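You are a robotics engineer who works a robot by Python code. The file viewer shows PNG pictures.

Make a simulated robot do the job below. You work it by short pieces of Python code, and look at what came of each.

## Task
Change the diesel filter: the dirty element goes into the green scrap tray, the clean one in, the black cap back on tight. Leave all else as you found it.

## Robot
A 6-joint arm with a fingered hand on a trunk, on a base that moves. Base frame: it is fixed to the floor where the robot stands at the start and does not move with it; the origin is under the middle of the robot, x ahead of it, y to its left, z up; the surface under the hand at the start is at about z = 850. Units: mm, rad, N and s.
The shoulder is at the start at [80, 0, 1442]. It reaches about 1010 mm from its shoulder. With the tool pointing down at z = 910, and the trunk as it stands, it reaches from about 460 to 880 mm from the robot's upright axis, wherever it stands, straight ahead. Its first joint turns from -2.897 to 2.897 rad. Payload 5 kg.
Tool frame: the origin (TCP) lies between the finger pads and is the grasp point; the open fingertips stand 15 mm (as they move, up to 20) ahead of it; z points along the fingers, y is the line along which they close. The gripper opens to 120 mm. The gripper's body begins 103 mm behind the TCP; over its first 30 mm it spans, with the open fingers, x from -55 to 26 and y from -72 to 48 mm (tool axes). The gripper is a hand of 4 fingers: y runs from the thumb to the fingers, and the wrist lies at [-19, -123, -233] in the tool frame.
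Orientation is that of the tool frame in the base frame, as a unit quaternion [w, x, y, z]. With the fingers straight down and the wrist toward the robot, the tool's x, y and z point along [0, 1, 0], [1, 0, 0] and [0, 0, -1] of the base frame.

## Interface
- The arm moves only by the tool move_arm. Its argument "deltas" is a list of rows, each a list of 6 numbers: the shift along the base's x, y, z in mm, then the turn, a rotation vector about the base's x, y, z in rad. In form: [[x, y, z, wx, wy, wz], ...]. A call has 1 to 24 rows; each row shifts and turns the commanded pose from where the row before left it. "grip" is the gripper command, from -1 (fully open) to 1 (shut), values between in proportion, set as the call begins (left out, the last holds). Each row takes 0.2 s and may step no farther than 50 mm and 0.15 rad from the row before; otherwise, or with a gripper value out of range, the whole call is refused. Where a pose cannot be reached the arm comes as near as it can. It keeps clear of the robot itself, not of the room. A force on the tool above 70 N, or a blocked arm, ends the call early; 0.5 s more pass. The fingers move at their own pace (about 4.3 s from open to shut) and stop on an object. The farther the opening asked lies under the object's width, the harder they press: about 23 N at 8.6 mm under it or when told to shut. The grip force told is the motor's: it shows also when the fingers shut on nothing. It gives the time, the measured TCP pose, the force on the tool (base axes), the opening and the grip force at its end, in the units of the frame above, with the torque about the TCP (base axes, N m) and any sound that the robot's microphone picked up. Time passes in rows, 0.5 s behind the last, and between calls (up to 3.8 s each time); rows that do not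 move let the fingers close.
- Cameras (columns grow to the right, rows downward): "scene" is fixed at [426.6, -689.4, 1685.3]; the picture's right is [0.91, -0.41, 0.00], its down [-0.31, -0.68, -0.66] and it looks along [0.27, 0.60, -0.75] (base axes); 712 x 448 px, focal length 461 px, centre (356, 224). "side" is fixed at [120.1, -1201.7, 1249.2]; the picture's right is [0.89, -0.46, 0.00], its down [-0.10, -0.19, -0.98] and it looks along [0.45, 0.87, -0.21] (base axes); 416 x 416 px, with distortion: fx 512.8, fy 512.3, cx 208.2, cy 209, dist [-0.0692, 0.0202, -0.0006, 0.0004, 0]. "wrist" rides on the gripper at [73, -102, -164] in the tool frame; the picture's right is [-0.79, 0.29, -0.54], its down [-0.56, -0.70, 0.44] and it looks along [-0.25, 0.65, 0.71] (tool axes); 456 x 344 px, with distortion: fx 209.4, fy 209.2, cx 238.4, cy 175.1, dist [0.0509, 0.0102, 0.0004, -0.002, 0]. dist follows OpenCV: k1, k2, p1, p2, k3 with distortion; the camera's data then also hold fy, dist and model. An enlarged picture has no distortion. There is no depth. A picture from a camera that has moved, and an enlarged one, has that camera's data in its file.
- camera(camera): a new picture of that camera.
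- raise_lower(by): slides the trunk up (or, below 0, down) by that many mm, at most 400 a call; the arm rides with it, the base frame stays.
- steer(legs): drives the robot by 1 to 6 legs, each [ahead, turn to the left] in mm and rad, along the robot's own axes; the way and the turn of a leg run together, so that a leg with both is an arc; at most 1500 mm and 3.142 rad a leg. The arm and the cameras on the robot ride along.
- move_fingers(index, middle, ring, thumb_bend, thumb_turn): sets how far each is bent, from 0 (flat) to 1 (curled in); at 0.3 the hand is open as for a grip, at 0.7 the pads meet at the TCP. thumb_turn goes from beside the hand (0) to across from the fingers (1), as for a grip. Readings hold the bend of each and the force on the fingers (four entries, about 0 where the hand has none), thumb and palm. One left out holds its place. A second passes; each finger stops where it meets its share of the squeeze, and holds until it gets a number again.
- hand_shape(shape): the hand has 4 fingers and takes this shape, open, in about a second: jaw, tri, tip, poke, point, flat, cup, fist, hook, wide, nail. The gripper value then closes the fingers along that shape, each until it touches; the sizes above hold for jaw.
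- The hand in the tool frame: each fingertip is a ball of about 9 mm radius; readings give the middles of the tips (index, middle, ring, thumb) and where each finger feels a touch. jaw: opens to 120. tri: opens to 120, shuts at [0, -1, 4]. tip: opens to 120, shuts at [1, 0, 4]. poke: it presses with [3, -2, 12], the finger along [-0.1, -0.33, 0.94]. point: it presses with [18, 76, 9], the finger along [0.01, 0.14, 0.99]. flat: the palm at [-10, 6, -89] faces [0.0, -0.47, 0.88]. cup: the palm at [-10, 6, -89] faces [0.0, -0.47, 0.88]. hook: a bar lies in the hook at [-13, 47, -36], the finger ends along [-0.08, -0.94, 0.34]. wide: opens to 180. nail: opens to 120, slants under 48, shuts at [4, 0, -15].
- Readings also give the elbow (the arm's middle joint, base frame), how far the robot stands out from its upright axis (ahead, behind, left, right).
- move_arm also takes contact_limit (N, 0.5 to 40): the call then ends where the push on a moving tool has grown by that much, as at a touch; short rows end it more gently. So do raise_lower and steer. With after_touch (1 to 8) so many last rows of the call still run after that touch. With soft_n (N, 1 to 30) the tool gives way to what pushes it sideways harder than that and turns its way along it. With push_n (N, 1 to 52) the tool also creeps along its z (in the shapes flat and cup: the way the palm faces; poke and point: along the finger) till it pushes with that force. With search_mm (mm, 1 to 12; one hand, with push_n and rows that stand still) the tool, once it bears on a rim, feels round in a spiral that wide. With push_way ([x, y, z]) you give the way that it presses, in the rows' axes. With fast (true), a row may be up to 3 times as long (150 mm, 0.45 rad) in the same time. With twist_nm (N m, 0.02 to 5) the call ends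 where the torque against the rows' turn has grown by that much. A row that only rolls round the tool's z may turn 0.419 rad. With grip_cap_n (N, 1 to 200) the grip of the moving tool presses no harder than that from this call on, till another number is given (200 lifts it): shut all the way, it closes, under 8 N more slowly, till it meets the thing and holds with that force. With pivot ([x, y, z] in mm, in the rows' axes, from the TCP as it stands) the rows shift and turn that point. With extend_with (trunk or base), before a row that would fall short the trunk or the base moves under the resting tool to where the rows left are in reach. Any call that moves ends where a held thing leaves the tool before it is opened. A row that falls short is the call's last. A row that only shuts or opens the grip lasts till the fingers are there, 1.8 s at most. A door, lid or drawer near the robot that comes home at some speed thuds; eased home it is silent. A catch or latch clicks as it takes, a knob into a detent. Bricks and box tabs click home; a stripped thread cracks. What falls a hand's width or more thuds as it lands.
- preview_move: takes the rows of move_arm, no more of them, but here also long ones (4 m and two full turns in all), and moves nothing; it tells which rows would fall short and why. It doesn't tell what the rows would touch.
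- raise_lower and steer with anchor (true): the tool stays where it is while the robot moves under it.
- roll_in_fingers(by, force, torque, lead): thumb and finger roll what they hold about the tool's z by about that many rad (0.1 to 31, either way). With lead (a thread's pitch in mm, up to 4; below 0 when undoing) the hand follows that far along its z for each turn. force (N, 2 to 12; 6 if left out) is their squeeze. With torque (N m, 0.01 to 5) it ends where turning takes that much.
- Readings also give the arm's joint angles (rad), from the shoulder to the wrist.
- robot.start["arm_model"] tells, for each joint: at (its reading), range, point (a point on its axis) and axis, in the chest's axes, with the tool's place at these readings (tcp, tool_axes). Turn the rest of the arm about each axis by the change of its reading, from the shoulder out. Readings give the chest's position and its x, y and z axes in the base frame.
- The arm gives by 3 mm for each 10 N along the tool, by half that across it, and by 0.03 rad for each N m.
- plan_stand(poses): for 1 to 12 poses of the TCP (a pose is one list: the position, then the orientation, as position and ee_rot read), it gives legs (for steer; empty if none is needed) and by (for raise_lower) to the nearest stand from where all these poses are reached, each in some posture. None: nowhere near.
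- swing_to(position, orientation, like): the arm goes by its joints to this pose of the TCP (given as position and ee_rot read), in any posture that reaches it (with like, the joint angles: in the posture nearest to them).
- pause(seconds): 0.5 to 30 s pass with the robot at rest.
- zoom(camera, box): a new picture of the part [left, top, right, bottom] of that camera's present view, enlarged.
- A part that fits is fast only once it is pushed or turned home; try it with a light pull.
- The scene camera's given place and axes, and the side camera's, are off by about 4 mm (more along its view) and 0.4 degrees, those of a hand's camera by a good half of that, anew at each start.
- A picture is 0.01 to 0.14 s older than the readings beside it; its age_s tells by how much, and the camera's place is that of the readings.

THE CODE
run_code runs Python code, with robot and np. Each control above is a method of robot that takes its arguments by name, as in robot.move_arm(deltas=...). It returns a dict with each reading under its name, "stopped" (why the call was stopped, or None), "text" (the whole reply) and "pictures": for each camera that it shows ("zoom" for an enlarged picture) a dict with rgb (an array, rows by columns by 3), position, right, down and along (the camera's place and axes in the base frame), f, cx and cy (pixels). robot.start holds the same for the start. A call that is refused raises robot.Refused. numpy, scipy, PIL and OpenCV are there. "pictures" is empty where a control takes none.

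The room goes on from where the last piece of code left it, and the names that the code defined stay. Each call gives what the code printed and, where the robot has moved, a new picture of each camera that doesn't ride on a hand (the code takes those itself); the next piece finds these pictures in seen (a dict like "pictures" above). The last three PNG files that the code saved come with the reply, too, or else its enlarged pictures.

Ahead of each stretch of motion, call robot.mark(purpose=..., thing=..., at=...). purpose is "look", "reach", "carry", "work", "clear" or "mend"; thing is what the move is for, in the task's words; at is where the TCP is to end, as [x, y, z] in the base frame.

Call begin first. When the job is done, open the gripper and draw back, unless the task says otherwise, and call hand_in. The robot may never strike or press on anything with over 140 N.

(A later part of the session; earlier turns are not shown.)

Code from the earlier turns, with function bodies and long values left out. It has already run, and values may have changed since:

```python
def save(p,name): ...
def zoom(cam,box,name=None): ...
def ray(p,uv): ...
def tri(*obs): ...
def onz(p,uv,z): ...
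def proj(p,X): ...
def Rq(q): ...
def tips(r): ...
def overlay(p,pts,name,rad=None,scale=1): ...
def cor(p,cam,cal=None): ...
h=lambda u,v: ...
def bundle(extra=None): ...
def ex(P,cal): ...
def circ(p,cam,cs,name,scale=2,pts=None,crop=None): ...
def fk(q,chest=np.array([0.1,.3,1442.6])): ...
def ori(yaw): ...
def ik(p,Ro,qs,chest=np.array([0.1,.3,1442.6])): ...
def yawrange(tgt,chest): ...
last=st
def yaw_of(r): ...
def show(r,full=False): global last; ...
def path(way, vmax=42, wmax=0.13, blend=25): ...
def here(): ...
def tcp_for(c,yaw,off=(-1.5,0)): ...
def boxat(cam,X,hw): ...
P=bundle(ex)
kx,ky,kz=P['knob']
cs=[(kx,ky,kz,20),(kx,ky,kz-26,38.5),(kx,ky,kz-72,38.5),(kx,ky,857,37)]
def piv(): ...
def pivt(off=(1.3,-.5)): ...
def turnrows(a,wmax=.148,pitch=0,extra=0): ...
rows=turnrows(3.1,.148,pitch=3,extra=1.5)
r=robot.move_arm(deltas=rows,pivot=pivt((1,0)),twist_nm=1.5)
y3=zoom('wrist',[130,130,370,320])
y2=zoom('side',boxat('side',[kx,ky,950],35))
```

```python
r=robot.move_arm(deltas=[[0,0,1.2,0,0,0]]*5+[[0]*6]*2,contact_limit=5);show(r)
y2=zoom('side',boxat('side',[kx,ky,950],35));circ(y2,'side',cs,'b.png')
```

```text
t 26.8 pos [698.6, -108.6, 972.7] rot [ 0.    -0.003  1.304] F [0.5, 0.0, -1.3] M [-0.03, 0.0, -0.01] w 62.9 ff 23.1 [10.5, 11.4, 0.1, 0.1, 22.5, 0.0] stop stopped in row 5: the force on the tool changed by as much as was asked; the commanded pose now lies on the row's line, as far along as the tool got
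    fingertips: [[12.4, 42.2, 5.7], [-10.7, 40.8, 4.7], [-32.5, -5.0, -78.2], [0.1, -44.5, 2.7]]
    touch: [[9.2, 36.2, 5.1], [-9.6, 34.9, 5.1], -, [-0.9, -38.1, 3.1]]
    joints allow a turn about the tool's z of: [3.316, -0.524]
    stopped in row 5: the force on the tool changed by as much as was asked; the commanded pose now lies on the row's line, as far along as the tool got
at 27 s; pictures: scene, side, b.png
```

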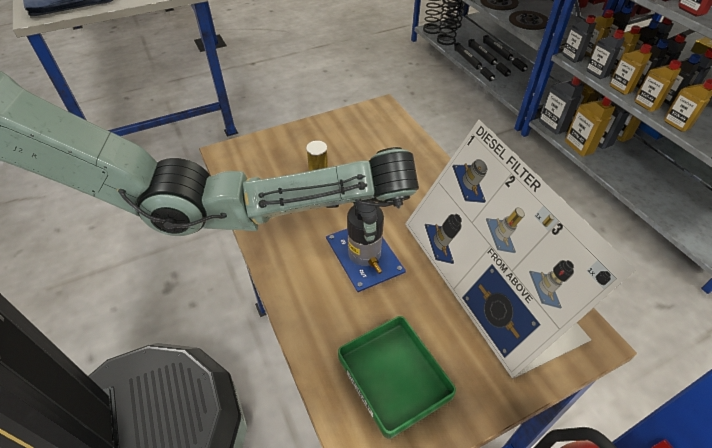

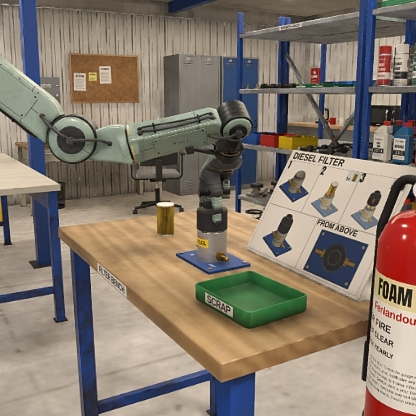

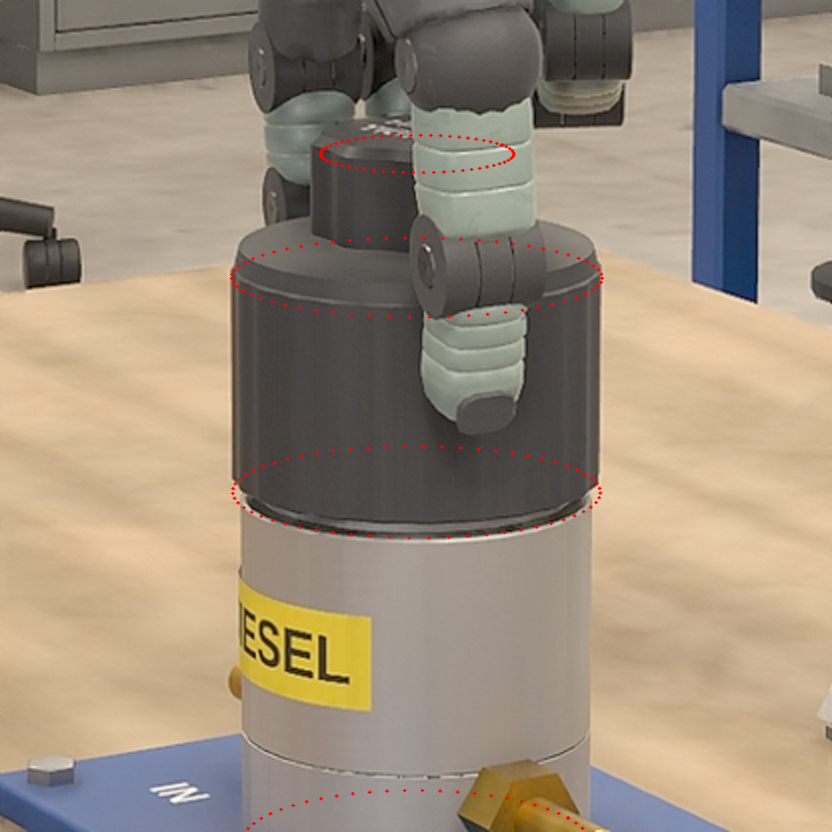

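```python
r=robot.move_arm(deltas=turnrows(.4,.148,pitch=3),pivot=pivt((1,0)),twist_nm=1.5);show(r)
robot.mark(purpose='reach',thing='black cap',at=[float(kx),float(ky),972.])
r=robot.move_arm(deltas=[[0]*6]+turnrows(-3.5,.3),grip=-0.55,pivot=pivt((1.3,0)));show(r)
d=np.array([695.2,-108.5,972])-r['position'];print(d)
r=robot.move_arm(deltas=[[*(d*.7).tolist(),0,0,0]]+[[0]*6]*6,grip=1);show(r)
robot.mark(purpose='work',thing='black cap',at=[float(kx),float(ky),977.])
rows=turnrows(3.1,.148,pitch=3)
for i in range(4): rows[i][2]+=.9
r=robot.move_arm(deltas=rows+[[0]*6]*2,pivot=pivt((1.2,0)),twist_nm=1.5);show(r)
y3=zoom('wrist',[130,130,370,320]);circ(y3,'wrist',[],'c.png',pts=tips(r))
y2=zoom('side',boxat('side',[kx,ky,950],35));circ(y2,'side',cs,'b.png')
```

```text
t 28.0 pos [698.5, -108.3, 972.3] rot [ 0.    -0.003  1.701] F [2.1, -0.9, 0.3] M [-0.03, -0.01, -0.04] w 63.2 ff 23.5 [10.5, 11.2, 0.0, 0.0, 22.5, 0.1] stop None
    fingertips: [[12.4, 42.2, 5.7], [-10.7, 40.8, 4.7], [-32.5, -5.0, -78.2], [0.5, -44.9, 2.7]]
    touch: [[9.2, 35.9, 4.2], [-9.8, 34.8, 4.9], -, [-0.6, -38.1, 3.6]]
    joints allow a turn about the tool's z of: [3.665, -0.175]
t 32.4 pos [694.7, -107.3, 972.8] rot [-0.003 -0.006 -1.797] F [-0.2, -0.1, -0.7] M [0.0, -0.02, 0.0] w 93.4 ff 0.1 [0.1, 0.0, 0.1, 0.0, 0.0, 0.0] stop None
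    fingertips: [[11.5, 54.5, 5.9], [-11.8, 54.6, 5.2], [-33.2, -7.9, -66.0], [0.4, -56.5, 3.8]]
    joints allow a turn about the tool's z of: [0.175, -3.665]
[ 0.5 -1.2 -0.8]
t 34.2 pos [695.4, -109.3, 974.4] rot [-0.003 -0.003 -1.793] F [-0.4, -0.2, 0.8] M [0.05, -0.01, -0.01] w 65.5 ff 23.1 [11.3, 10.6, 0.1, 0.0, 21.9, 0.0] stop None
    mean force: [-0.1, 0.06, -0.05]
    fingertips: [[11.4, 41.6, 5.0], [-12.0, 40.8, 4.4], [-33.1, -7.7, -70.5], [-0.1, -43.8, 4.3]]
    touch: [[10.2, 36.2, 6.1], [-10.8, 35.6, 4.3], -, [1.0, -36.8, 3.7]]
    joints allow a turn about the tool's z of: [0.175, -3.665]
t 39.1 pos [698.0, -110.3, 975.0] rot [0.003 0.    1.302] F [-0.7, 0.1, -7.1] M [-0.01, -0.04, -0.01] w 63.6 ff 23.2 [11.1, 11.3, 0.0, 0.0, 22.2, 0.0] stop None
    mean force: [-1.32, 0.04, -8.08]
    fingertips: [[11.4, 41.6, 5.0], [-12.0, 40.8, 4.4], [-33.1, -4.9, -78.1], [-0.1, -43.8, 4.3]]
    touch: [[11.3, 35.8, 6.1], [-9.7, 35.3, 5.1], -, [1.0, -37.2, 3.8]]
    joints allow a turn about the tool's z of: [3.316, -0.524]
at 39 s; pictures: scene, side, c.png, b.png
```

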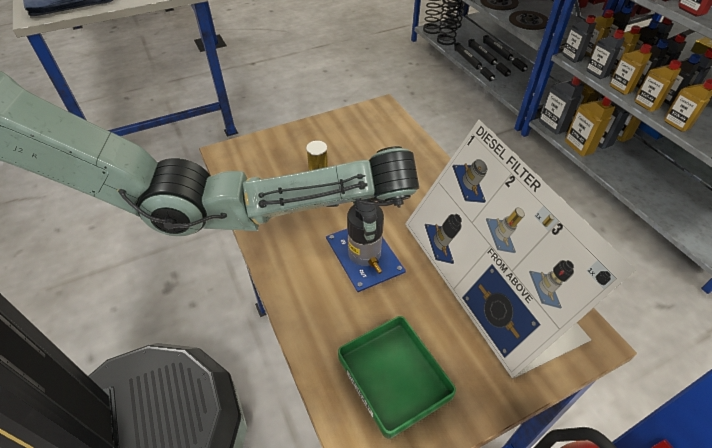

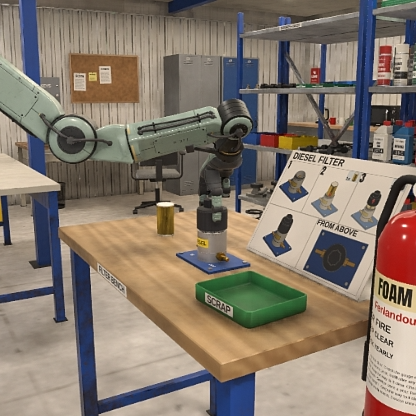

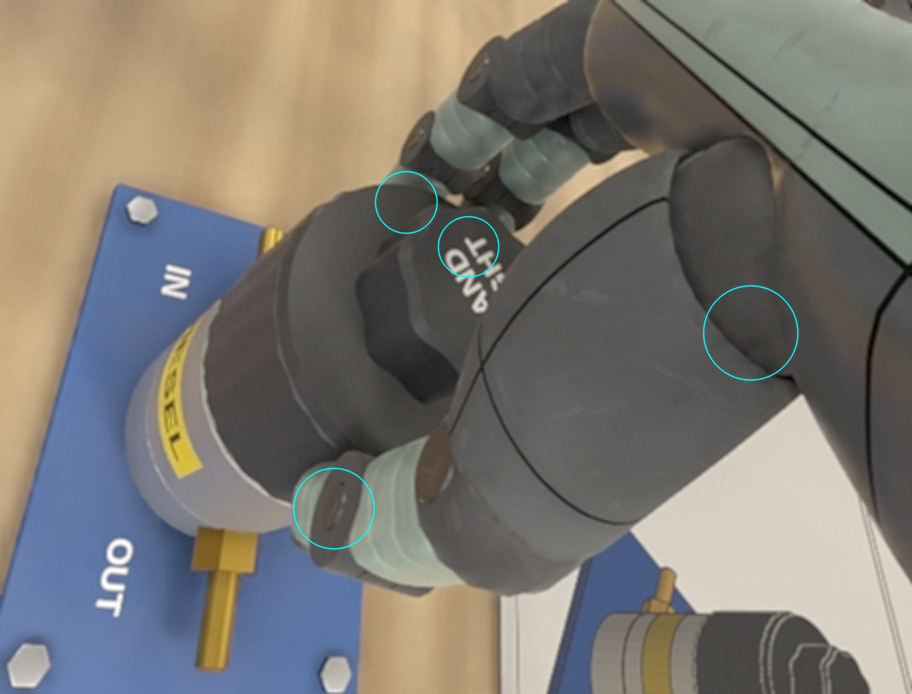

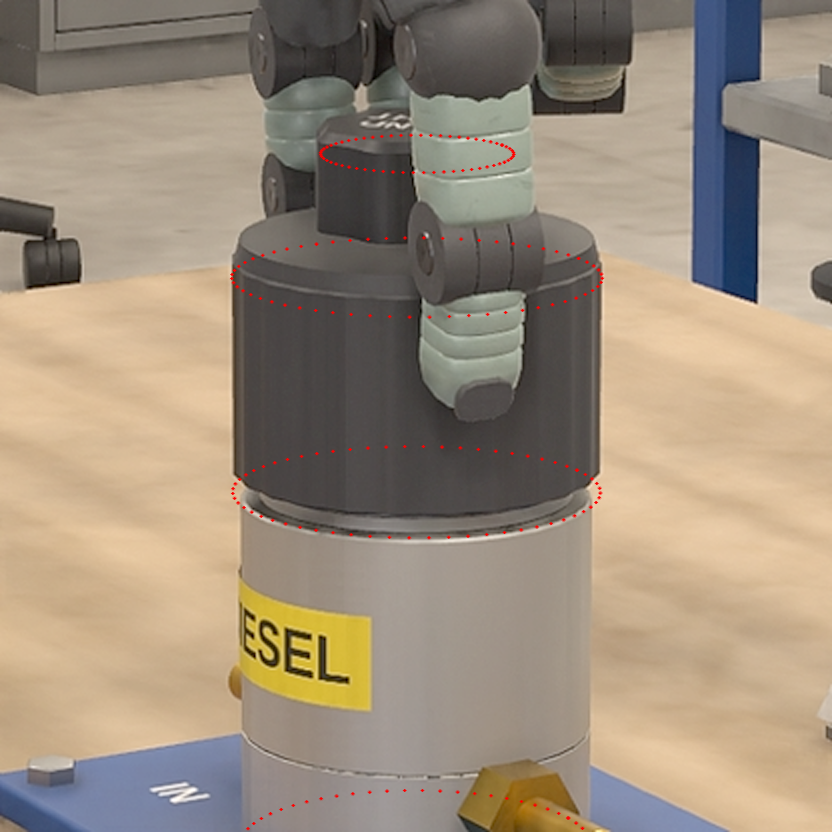

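```python
total=10.1
def unstroke():
    global total
    r=robot.move_arm(deltas=turnrows(.4,.148,pitch=3),pivot=pivt((1.2,0)),twist_nm=1.5);show(r);total+=.4
    if r['contact_force'][2]>-3.5: return r
    robot.mark(purpose='reach',thing='black cap',at=[float(kx),float(ky),974.])
    r=robot.move_arm(deltas=[[0,0,-1,0,0,0]]*4+[[0]*6]*2+turnrows(-3.5,.3),grip=-0.55,pivot=pivt((1.2,0)));show(r)
    r=robot.move_arm(deltas=[[0]*6],grip=1);show(r)
    robot.mark(purpose='work',thing='black cap',at=[float(kx),float(ky),979.])
    rows=turnrows(3.1,.148,pitch=3)
    for i in range(4): rows[i][2]+=.8
    r=robot.move_arm(deltas=rows+[[0]*6]*2,pivot=pivt((1.2,0)),twist_nm=1.5);show(r);total+=3.1
    return r
r=unstroke();print(total)
y3=zoom('wrist',[130,130,370,320]);circ(y3,'wrist',[],'c.png',pts=tips(r))
y2=zoom('side',boxat('side',[kx,ky,950],35));circ(y2,'side',cs,'b.png')
```

```text
t 40.3 pos [698.1, -109.9, 975.2] rot [ 0.003 -0.003  1.707] F [-2.5, 0.2, -7.4] M [-0.07, 0.01, -0.06] w 63.5 ff 23.0 [11.4, 11.3, 0.0, 0.0, 21.7, 0.1] stop None
    fingertips: [[11.4, 41.6, 5.0], [-12.0, 40.8, 4.4], [-33.1, -4.9, -78.1], [-0.1, -43.8, 4.3]]
    touch: [[10.7, 36.1, 5.0], [-9.5, 35.2, 3.7], -, [0.4, -37.5, 4.3]]
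    joints allow a turn about the tool's z of: [3.665, -0.175]
t 44.6 pos [694.3, -108.7, 974.9] rot [ 0.003 -0.003 -1.795] F [0.2, -0.5, -0.3] M [0.0, 0.01, -0.01] w 93.9 ff 0.0 [0.0, 0.0, 0.0, 0.0, 0.0, 0.1] stop None
    fingertips: [[12.0, 56.2, 4.4], [-12.6, 55.2, 4.1], [-33.5, -8.1, -66.2], [-0.2, -56.8, 4.0]]
    joints allow a turn about the tool's z of: [0.175, -3.665]
t 46.5 pos [694.3, -108.8, 974.4] rot [ 0.002 -0.002 -1.795] F [-1.8, 0.5, 0.2] M [0.04, -0.01, -0.06] w 65.6 ff 22.8 [11.4, 10.6, 0.1, 0.1, 22.3, 0.0] stop None
    mean force: [-0.27, -0.2, 0.18]
    fingertips: [[10.9, 42.1, 4.5], [-11.1, 41.0, 4.9], [-32.9, -8.1, -70.7], [-0.2, -43.5, 4.3]]
    touch: [[11.0, 36.1, 4.8], [-8.4, 36.4, 4.8], -, [0.0, -37.1, 4.6]]
    joints allow a turn about the tool's z of: [0.175, -3.665]
t 51.4 pos [698.3, -109.5, 977.0] rot [-0.003  0.     1.306] F [2.3, -1.2, -8.0] M [-0.01, -0.03, -0.03] w 63.6 ff 23.1 [10.9, 11.6, 0.0, 0.0, 22.9, 0.0] stop None
    mean force: [2.47, -0.89, -7.86]
    fingertips: [[10.9, 42.1, 4.5], [-11.1, 41.0, 4.9], [-32.2, -6.0, -78.5], [-0.2, -43.5, 4.3]]
    touch: [[11.2, 35.7, 5.0], [-9.0, 34.9, 5.2], -, [0.2, -37.1, 4.1]]
    joints allow a turn about the tool's z of: [3.142, -0.524]
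13.6
at 51 s; pictures: scene, side, c.png, b.png
```

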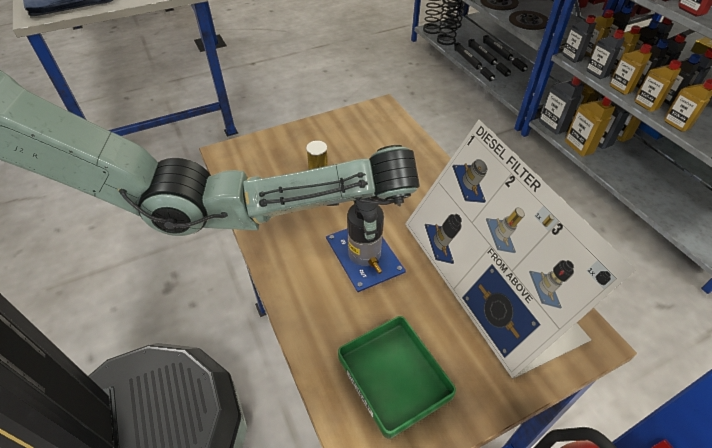

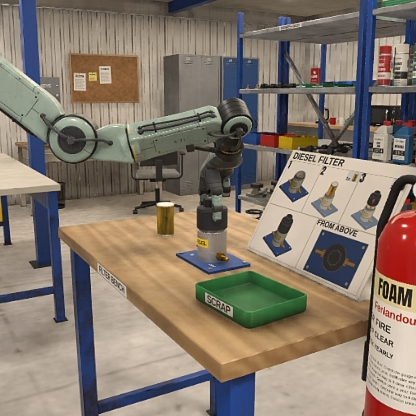

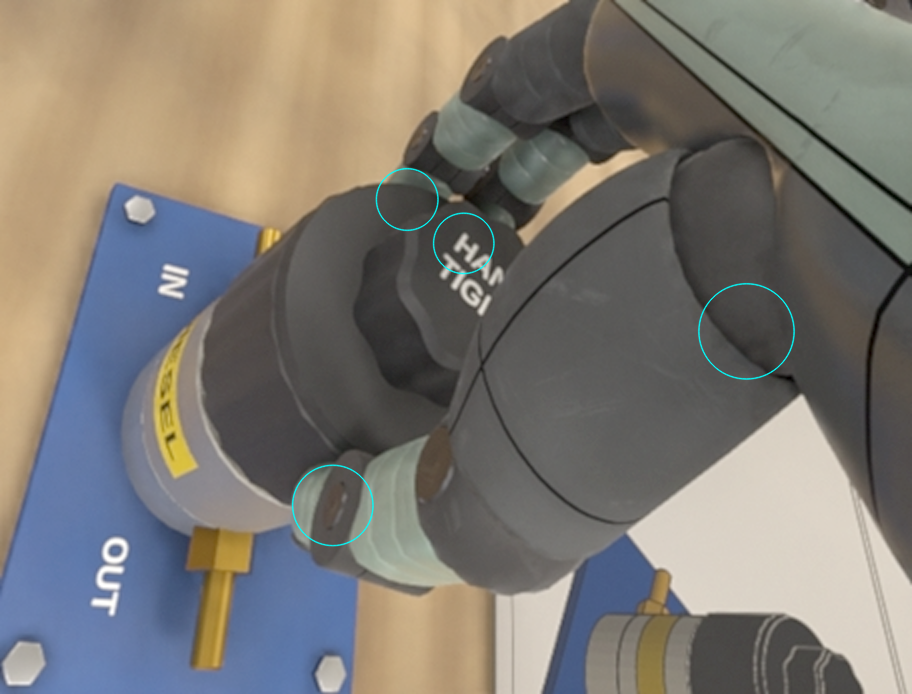

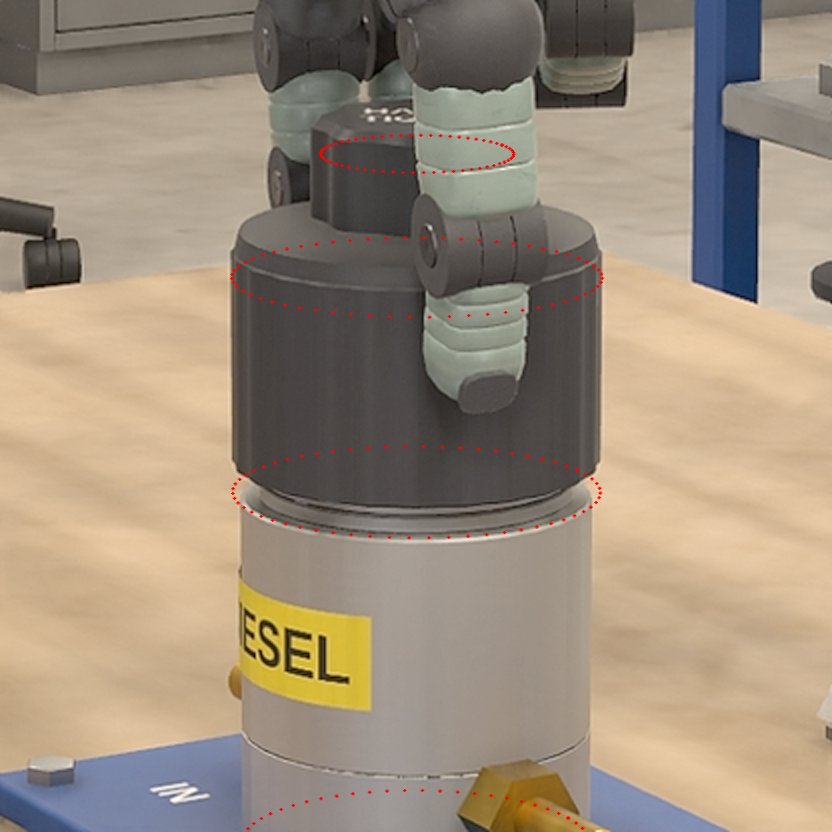

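```python
r=unstroke();print(total)
y2=zoom('side',boxat('side',[kx,ky,950],35));circ(y2,'side',cs,'b.png')
```

```text
t 52.6 pos [697.8, -108.3, 975.4] rot [-0.003 -0.003  1.707] F [2.6, 1.6, -6.7] M [-0.03, -0.04, -0.04] w 63.5 ff 23.4 [11.2, 12.0, 0.0, 0.0, 22.5, 0.0] stop None
    fingertips: [[10.9, 42.1, 4.5], [-11.1, 41.0, 4.9], [-32.2, -6.0, -78.5], [-0.2, -43.5, 4.3]]
    touch: [[10.8, 36.1, 5.7], [-9.1, 35.8, 3.9], -, [0.4, -37.8, 3.8]]
    joints allow a turn about the tool's z of: [3.665, -0.175]
t 56.9 pos [694.4, -108.3, 976.6] rot [ 0.006 -0.006 -1.795] F [0.8, -1.1, -0.2] M [-0.04, 0.0, 0.01] w 94.9 ff 0.1 [0.1, 0.0, 0.0, 0.0, 0.1, 0.0] stop None
    fingertips: [[11.7, 55.6, 4.8], [-12.3, 54.5, 5.1], [-33.1, -7.7, -65.8], [0.0, -56.9, 4.0]]
    joints allow a turn about the tool's z of: [0.175, -3.665]
t 59.0 pos [694.9, -108.8, 976.2] rot [ 0.003 -0.003 -1.793] F [-0.3, -2.1, -0.2] M [-0.05, -0.02, 0.09] w 66.1 ff 22.6 [10.0, 11.6, 0.0, 0.0, 20.7, 0.0] stop None
    mean force: [-0.43, -0.68, -0.04]
    fingertips: [[11.8, 40.7, 5.0], [-11.7, 41.1, 4.9], [-33.3, -8.8, -72.3], [0.3, -45.2, 4.2]]
    touch: [[8.6, 34.7, 4.3], [-11.2, 34.4, 5.1], -, [-0.8, -38.5, 4.0]]
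    joints allow a turn about the tool's z of: [0.175, -3.665]
t 63.9 pos [698.0, -107.7, 978.1] rot [-0.002  0.002  1.31 ] F [0.0, 2.5, -7.3] M [0.06, -0.01, -0.08] w 63.6 ff 22.4 [10.7, 12.4, 0.0, 0.0, 21.7, 0.0] stop None
    mean force: [-1.04, 2.94, -6.97]
    fingertips: [[11.8, 40.7, 5.0], [-11.5, 40.0, 4.7], [-34.3, -4.7, -77.8], [0.4, -45.3, 2.9]]
    touch: [[8.7, 35.1, 5.1], [-11.0, 34.3, 5.0], -, [-0.8, -38.6, 3.4]]
    joints allow a turn about the tool's z of: [3.142, -0.524]
17.1
at 64 s; pictures: scene, side, b.png
```

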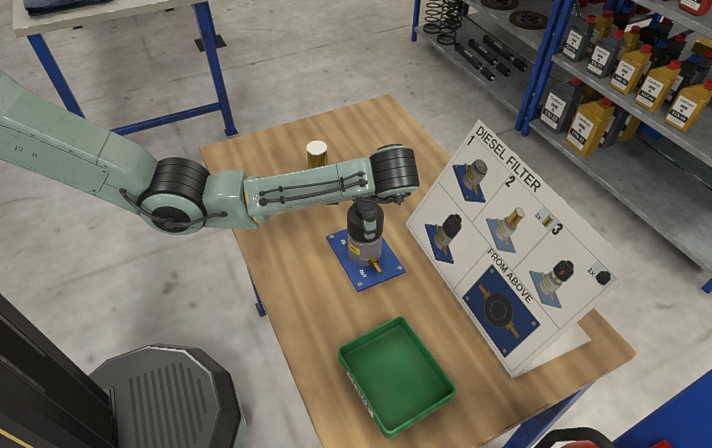

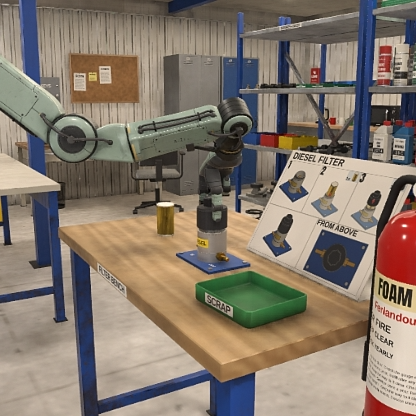

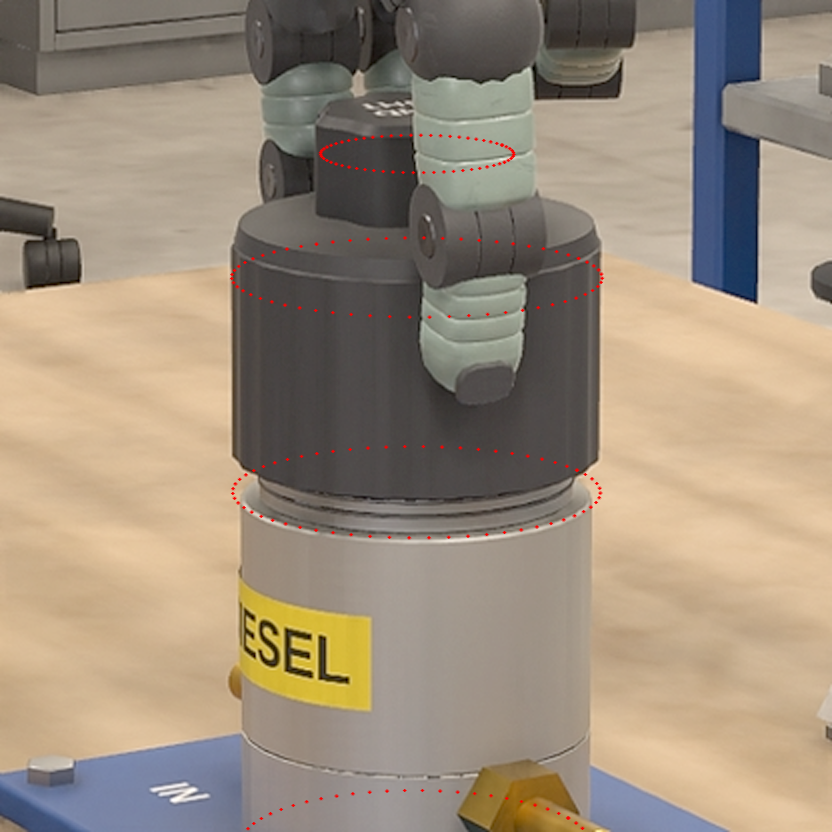

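```python
r=unstroke();print(total)
y2=zoom('side',boxat('side',[kx,ky,950],35));circ(y2,'side',cs,'b.png')
```

```text
t 65.1 pos [697.9, -107.0, 979.3] rot [ 0.003 -0.003  1.709] F [-1.4, 3.3, -7.3] M [-0.03, 0.03, -0.05] w 63.6 ff 23.1 [10.7, 13.2, 0.0, 0.0, 20.7, 0.1] stop None
    fingertips: [[11.8, 40.7, 5.0], [-12.1, 41.3, 5.1], [-34.3, -4.7, -77.8], [-0.7, -44.1, 2.0]]
    touch: [[8.7, 34.7, 4.7], [-11.0, 34.8, 5.2], -, [-1.1, -38.2, 3.3]]
    joints allow a turn about the tool's z of: [3.665, -0.175]
t 69.5 pos [693.7, -108.9, 978.3] rot [ 0.     0.    -1.795] F [0.0, -0.1, -0.4] M [-0.01, 0.07, 0.01] w 94.6 ff 0.0 [0.1, 0.1, 0.0, 0.1, 0.0, 0.0] stop None
    fingertips: [[10.6, 56.1, 5.6], [-10.6, 55.9, 5.4], [-33.3, -8.2, -65.7], [-0.3, -56.8, 4.4]]
    joints allow a turn about the tool's z of: [0.175, -3.665]
t 71.8 pos [693.7, -108.8, 977.8] rot [-0.002  0.002 -1.793] F [-2.3, -1.3, -0.4] M [0.09, -0.03, 0.01] w 63.6 ff 23.0 [11.4, 10.5, 0.0, 0.0, 21.4, 0.1] stop None
    mean force: [-0.36, -0.06, 0.03]
    fingertips: [[12.2, 40.8, 4.9], [-10.3, 41.1, 5.9], [-33.0, -7.4, -76.8], [0.6, -44.9, 3.0]]
    touch: [[10.4, 34.7, 5.4], [-9.9, 35.3, 5.7], -, [1.0, -38.1, 3.9]]
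    joints allow a turn about the tool's z of: [0.175, -3.665]
t 77.5 pos [697.5, -109.8, 982.6] rot [-0.005 -0.002  1.304] F [0.0, -1.0, -0.6] M [0.03, -0.02, -0.05] w 64.1 ff 22.6 [11.2, 11.2, 0.0, 0.0, 21.8, 0.1] stop None
    mean force: [-0.15, -0.04, -1.03]
    fingertips: [[12.2, 40.8, 4.9], [-11.0, 39.6, 5.0], [-33.2, -4.7, -78.3], [0.6, -44.9, 3.0]]
    touch: [[9.8, 35.0, 5.4], [-10.8, 33.8, 5.5], -, [2.4, -37.7, 4.1]]
    joints allow a turn about the tool's z of: [3.142, -0.524]
20.6
at 77 s; pictures: scene, side, b.png
```

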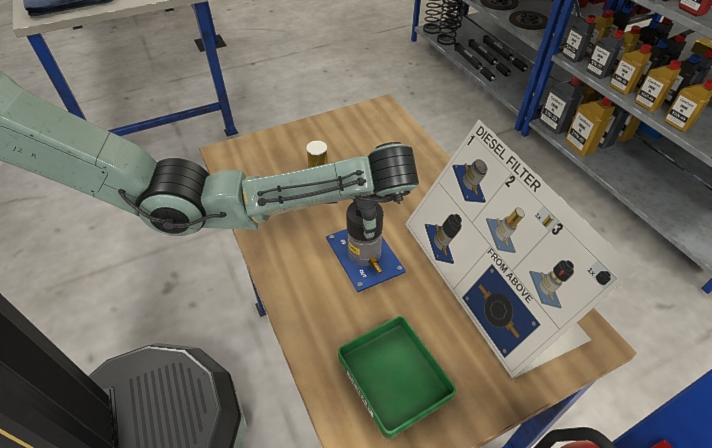

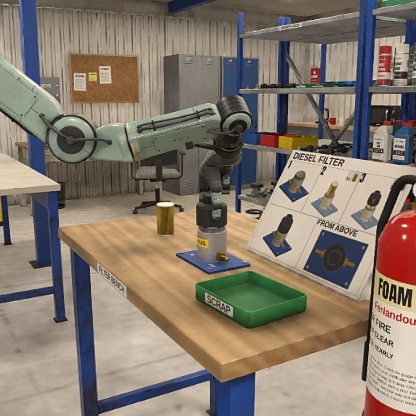

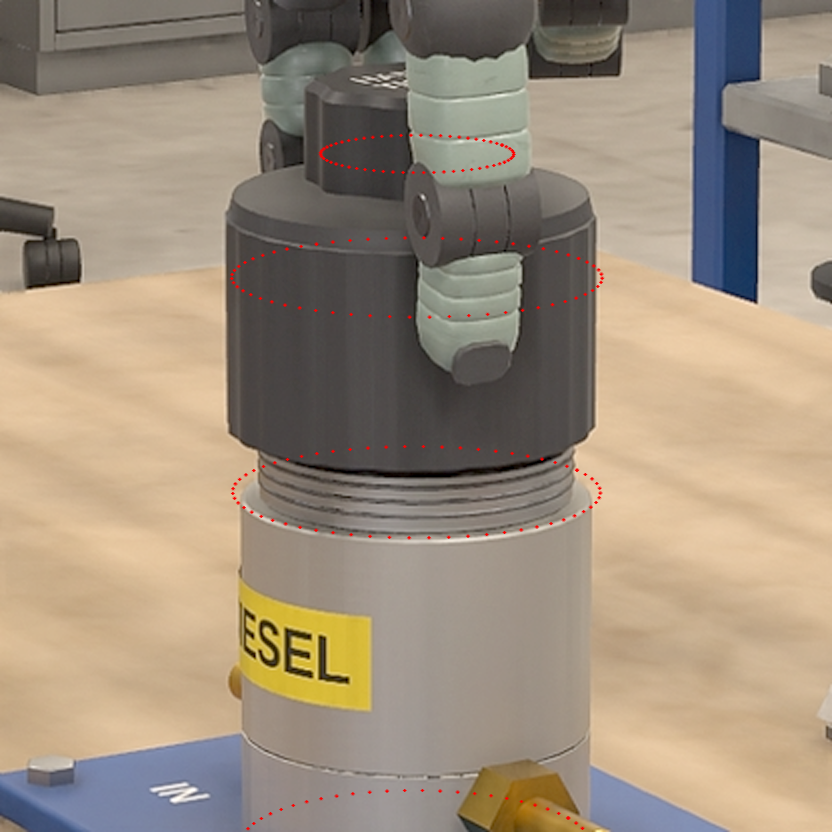

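```python
park=np.array([600.,40.])
robot.mark(purpose='carry',thing='black cap',at=[600.,40.,886.])
r=robot.move_arm(deltas=[[.3,.3,5,0,0,0]]*2+[[0,0,5,0,0,0]]*8,contact_limit=8);show(r)
y1=zoom('scene',boxat('scene',[kx,ky,960],40));circ(y1,'scene',[],'a.png')
y2=zoom('side',boxat('side',[kx,ky,975],38));circ(y2,'side',[(kx,ky,975,26),(kx,ky,947,32)],'b.png')
```

```text
t 79.9 pos [698.7, -109.9, 1032.1] rot [-0.005 -0.002  1.304] F [0.5, 0.0, -1.1] M [-0.01, -0.01, 0.01] w 62.9 ff 23.4 [11.9, 11.4, 0.1, 0.1, 22.1, 0.1] stop None
    fingertips: [[11.2, 41.4, 4.5], [-11.0, 39.6, 5.0], [-33.2, -4.7, -78.3], [0.6, -44.9, 3.0]]
    touch: [[10.3, 35.0, 4.2], [-10.5, 33.9, 4.9], -, [2.0, -38.0, 4.0]]
    joints allow a turn about the tool's z of: [2.967, -0.349]
at 80 s; pictures: scene, side, a.png, b.png
```

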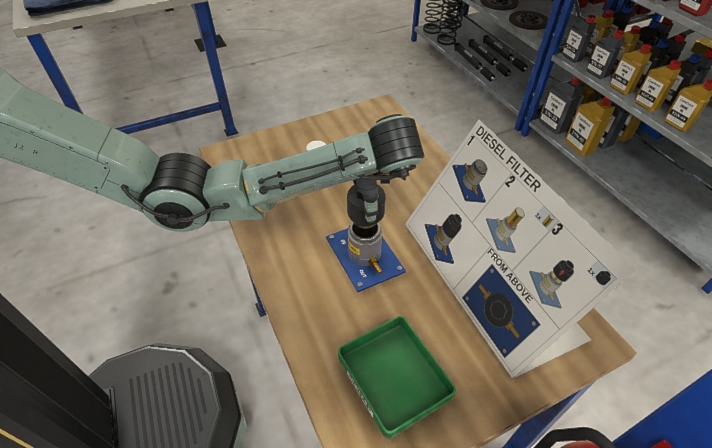

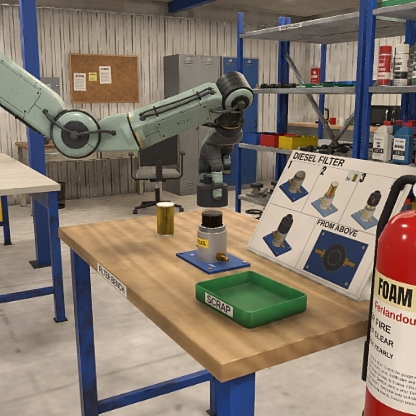

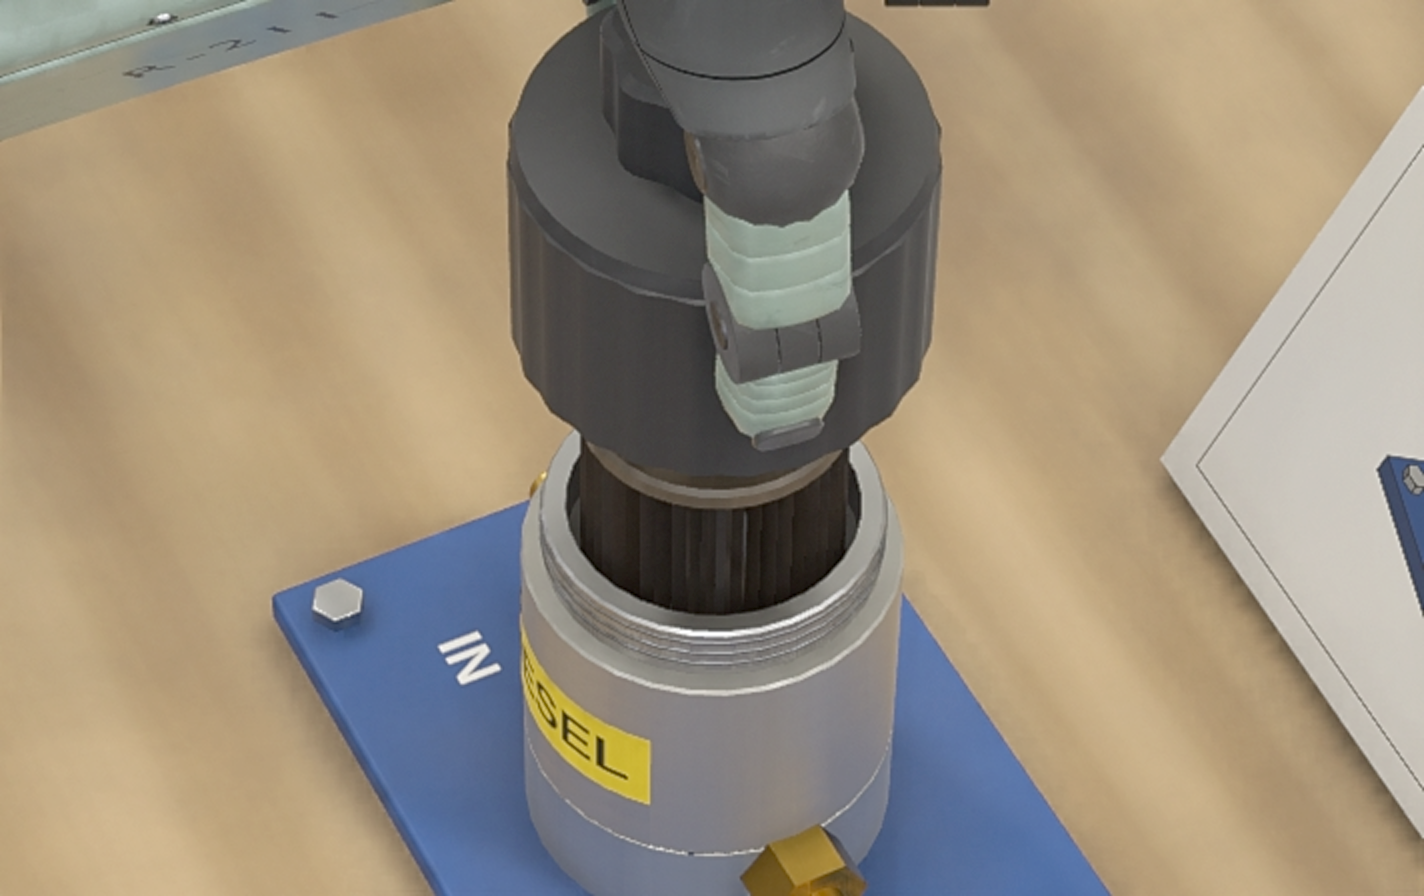

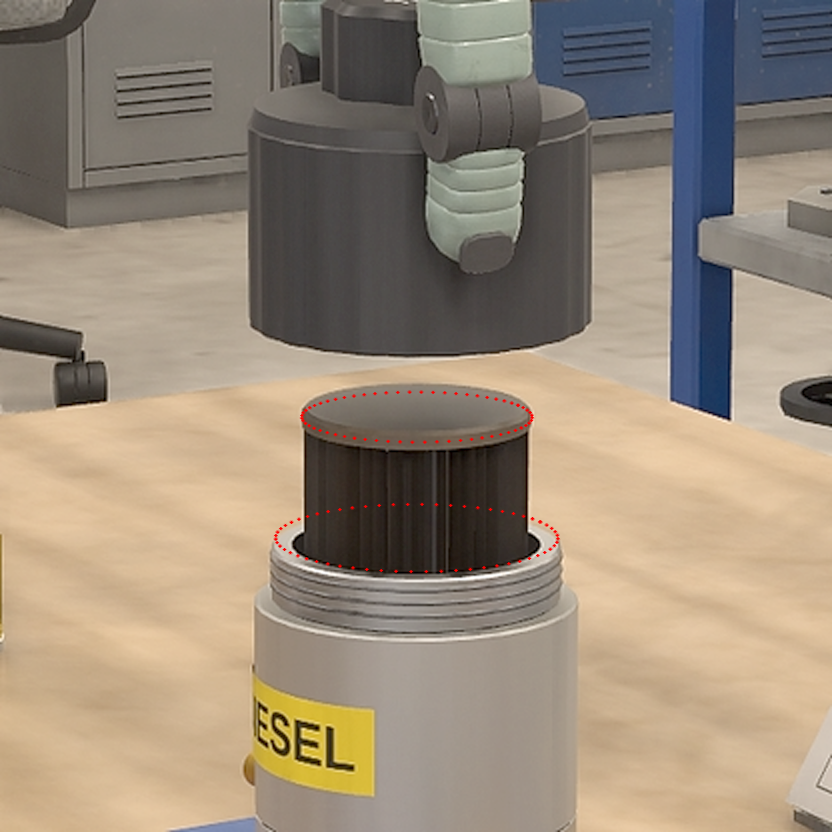

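```python
ySeat=y2;seatbox=boxat('side',[kx,ky,975],38)
rows=path([here(),[600,40,1022,.5],[600,40,895,.3]],blend=70)
print(robot.preview_move(deltas=rows)['text'])
r=robot.move_arm(deltas=rows);show(r)
r=robot.move_arm(deltas=[[0,0,-2.5,0,0,0]]*7,contact_limit=3);show(r)
y1=zoom('scene',boxat('scene',[kx,ky,960],38));circ(y1,'scene',[(kx,ky,976.3,25.5),(kx,ky,946,28.5)],'a.png')
y2=zoom('side',boxat('side',[600,40,890],38));circ(y2,'side',[(600,40,851,38.5)],'b.png')
```

```text
every row is in reach
fingertips at the last pose, as now bent (base frame): [[635.0, 64.0, 891.0], [641.0, 42.0, 891.0], [604.0, 8.0, 974.0], [556.0, 27.0, 892.0]]
t 82.5 pos [599.6, 40.8, 896.0] rot [-0.003  0.     0.301] F [-0.1, 0.8, -0.9] M [-0.01, -0.01, 0.0] w 63.1 ff 23.6 [11.8, 11.4, 0.0, 0.1, 22.1, 0.0] stop None
    fingertips: [[11.2, 41.4, 4.5], [-11.0, 39.6, 5.0], [-33.2, -4.7, -78.3], [0.6, -44.9, 3.0]]
    touch: [[10.4, 34.8, 5.3], [-9.7, 34.6, 4.9], -, [3.0, -37.7, 4.1]]
    joints allow a turn about the tool's z of: [1.92, -1.571]
t 84.3 pos [600.7, 41.3, 884.6] rot [-0.003  0.     0.304] F [0.4, -0.4, 0.9] M [-0.01, 0.07, -0.05] w 63.0 ff 22.5 [11.9, 11.3, 0.1, 0.1, 21.9, 0.0] stop stopped in row 6: the force on the tool changed by as much as was asked; the commanded pose now lies on the row's line, as far along as the tool got
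    fingertips: [[11.2, 41.4, 4.5], [-11.0, 39.6, 5.0], [-33.2, -4.7, -78.3], [0.2, -44.9, 1.7]]
    touch: [[10.4, 35.2, 5.1], [-10.2, 33.7, 4.5], -, [1.6, -37.5, 2.4]]
    joints allow a turn about the tool's z of: [1.92, -1.745]
    stopped in row 6: the force on the tool changed by as much as was asked; the commanded pose now lies on the row's line, as far along as the tool got
at 84 s; pictures: scene, side, a.png, b.png
```

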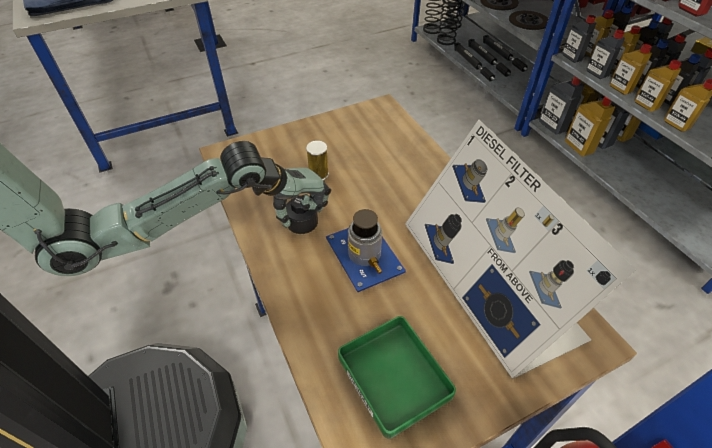

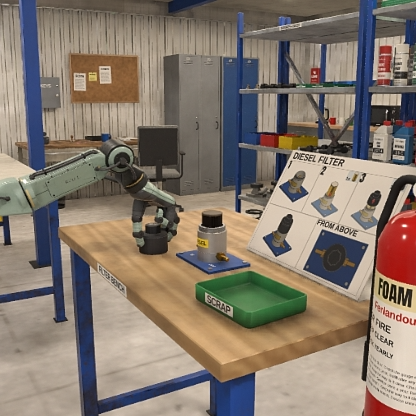

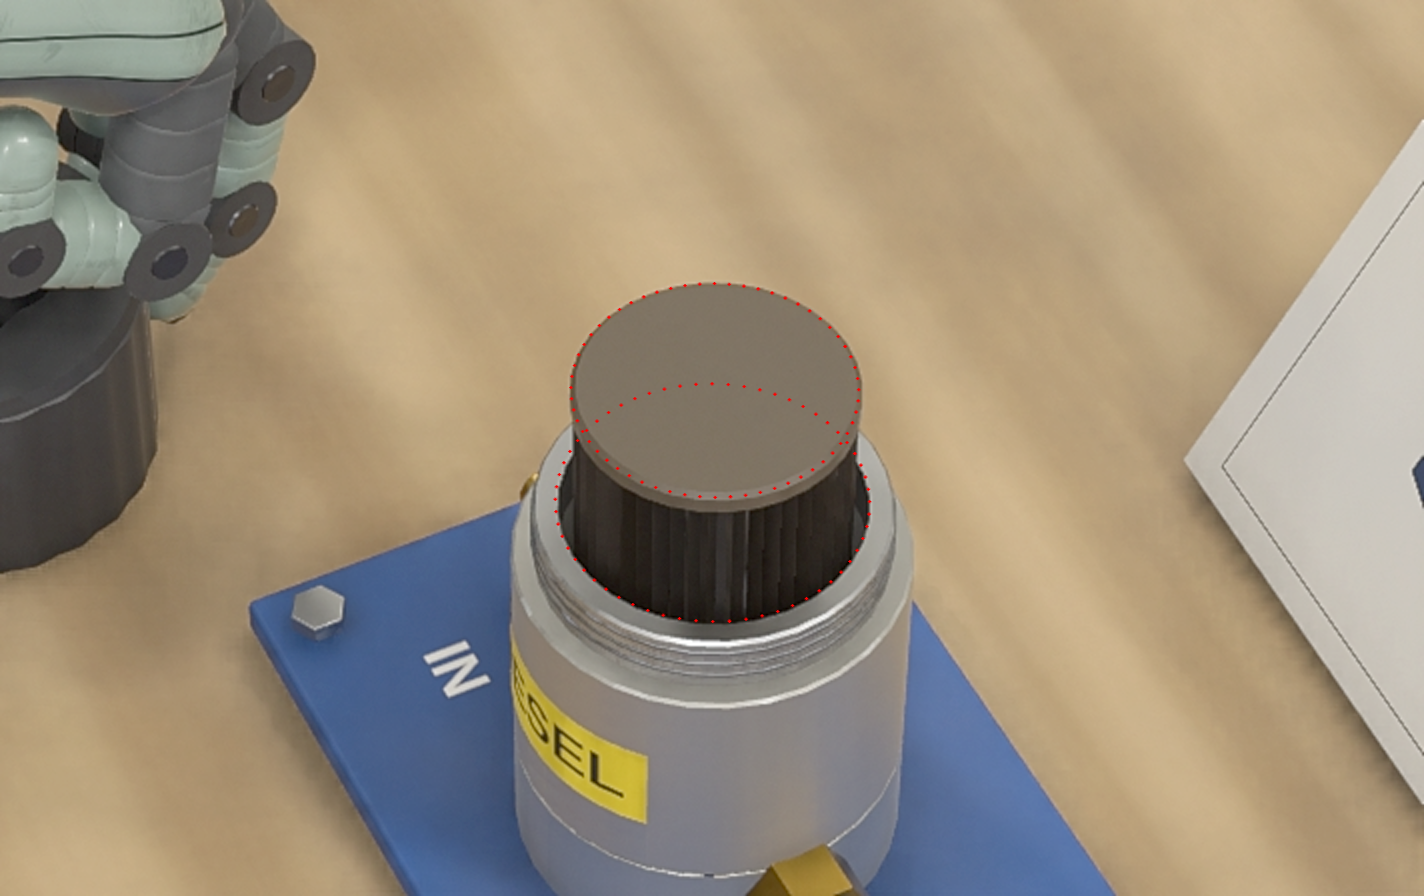

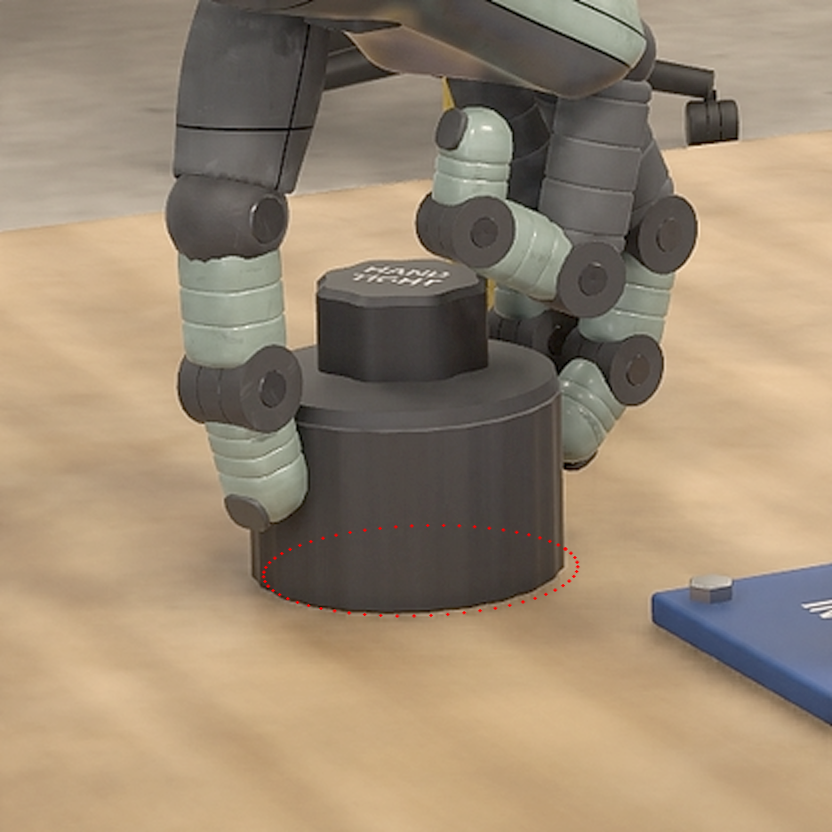

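```python
capTCP=np.array(r['position'])
robot.mark(purpose='clear',thing='black cap',at=[600.,41.,950.])
r=robot.move_arm(deltas=[[0]*6],grip=-0.5);show(r)
pe=tcp_for([kx,ky,967],.3,(0.7,-1.5))
robot.mark(purpose='reach',thing='dirty element',at=pe.tolist())
rows=path([here(),[600,41,1010,.3],[pe[0],pe[1],1015,.3],[*pe,.3]],blend=45,vmax=38)
print(np.round(np.cumsum(rows,0)[:,:3]+here()[:3]))
r=robot.move_arm(deltas=rows);show(r)
y3=zoom('wrist',[130,130,370,320]);circ(y3,'wrist',[(kx,ky,976.3,25.5),(kx,ky,946,28.5)],'c.png',pts=tips(r))
y2=zoom('side',seatbox);circ(y2,'side',[],'b.png',pts=tips(r));print(pe)
```

```text
t 85.6 pos [600.7, 41.2, 884.4] rot [-0.004 -0.001  0.304] F [-0.1, -0.2, 0.0] M [-0.05, -0.01, -0.01] w 90.5 ff 0.1 [0.0, 0.0, 0.0, 0.0, 0.0, 0.0] stop None
    mean force: [0.08, -0.03, 0.5]
    fingertips: [[10.4, 54.4, 4.8], [-11.1, 53.8, 5.4], [-33.0, -9.3, -68.0], [-0.4, -55.4, 3.2]]
    joints allow a turn about the tool's z of: [1.92, -1.745]
[[ 601.   41.  895.]
 [ 601.   41.  920.]
 [ 600.   41.  956.]
 [ 603.   36.  992.]
 [ 620.   11. 1010.]
 [ 640.  -19. 1012.]
 [ 660.  -50. 1013.]
 [ 680.  -81. 1014.]
 [ 697. -107. 1002.]
 [ 698. -108.  977.]
 [ 698. -108.  967.]]
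t 88.3 pos [696.0, -109.0, 968.8] rot [0.    0.003 0.304] F [0.3, 0.6, -0.7] M [-0.01, 0.0, 0.01] w 89.8 ff 0.1 [0.0, 0.1, 0.0, 0.1, 0.0, 0.0] stop None
    fingertips: [[10.4, 54.4, 4.8], [-11.1, 53.8, 5.4], [-33.0, -8.5, -65.5], [0.3, -54.6, 2.9]]
    joints allow a turn about the tool's z of: [2.269, -1.571]
[ 697.81980623 -108.2020171   967.        ]
at 88 s; pictures: scene, side, c.png, b.png
```

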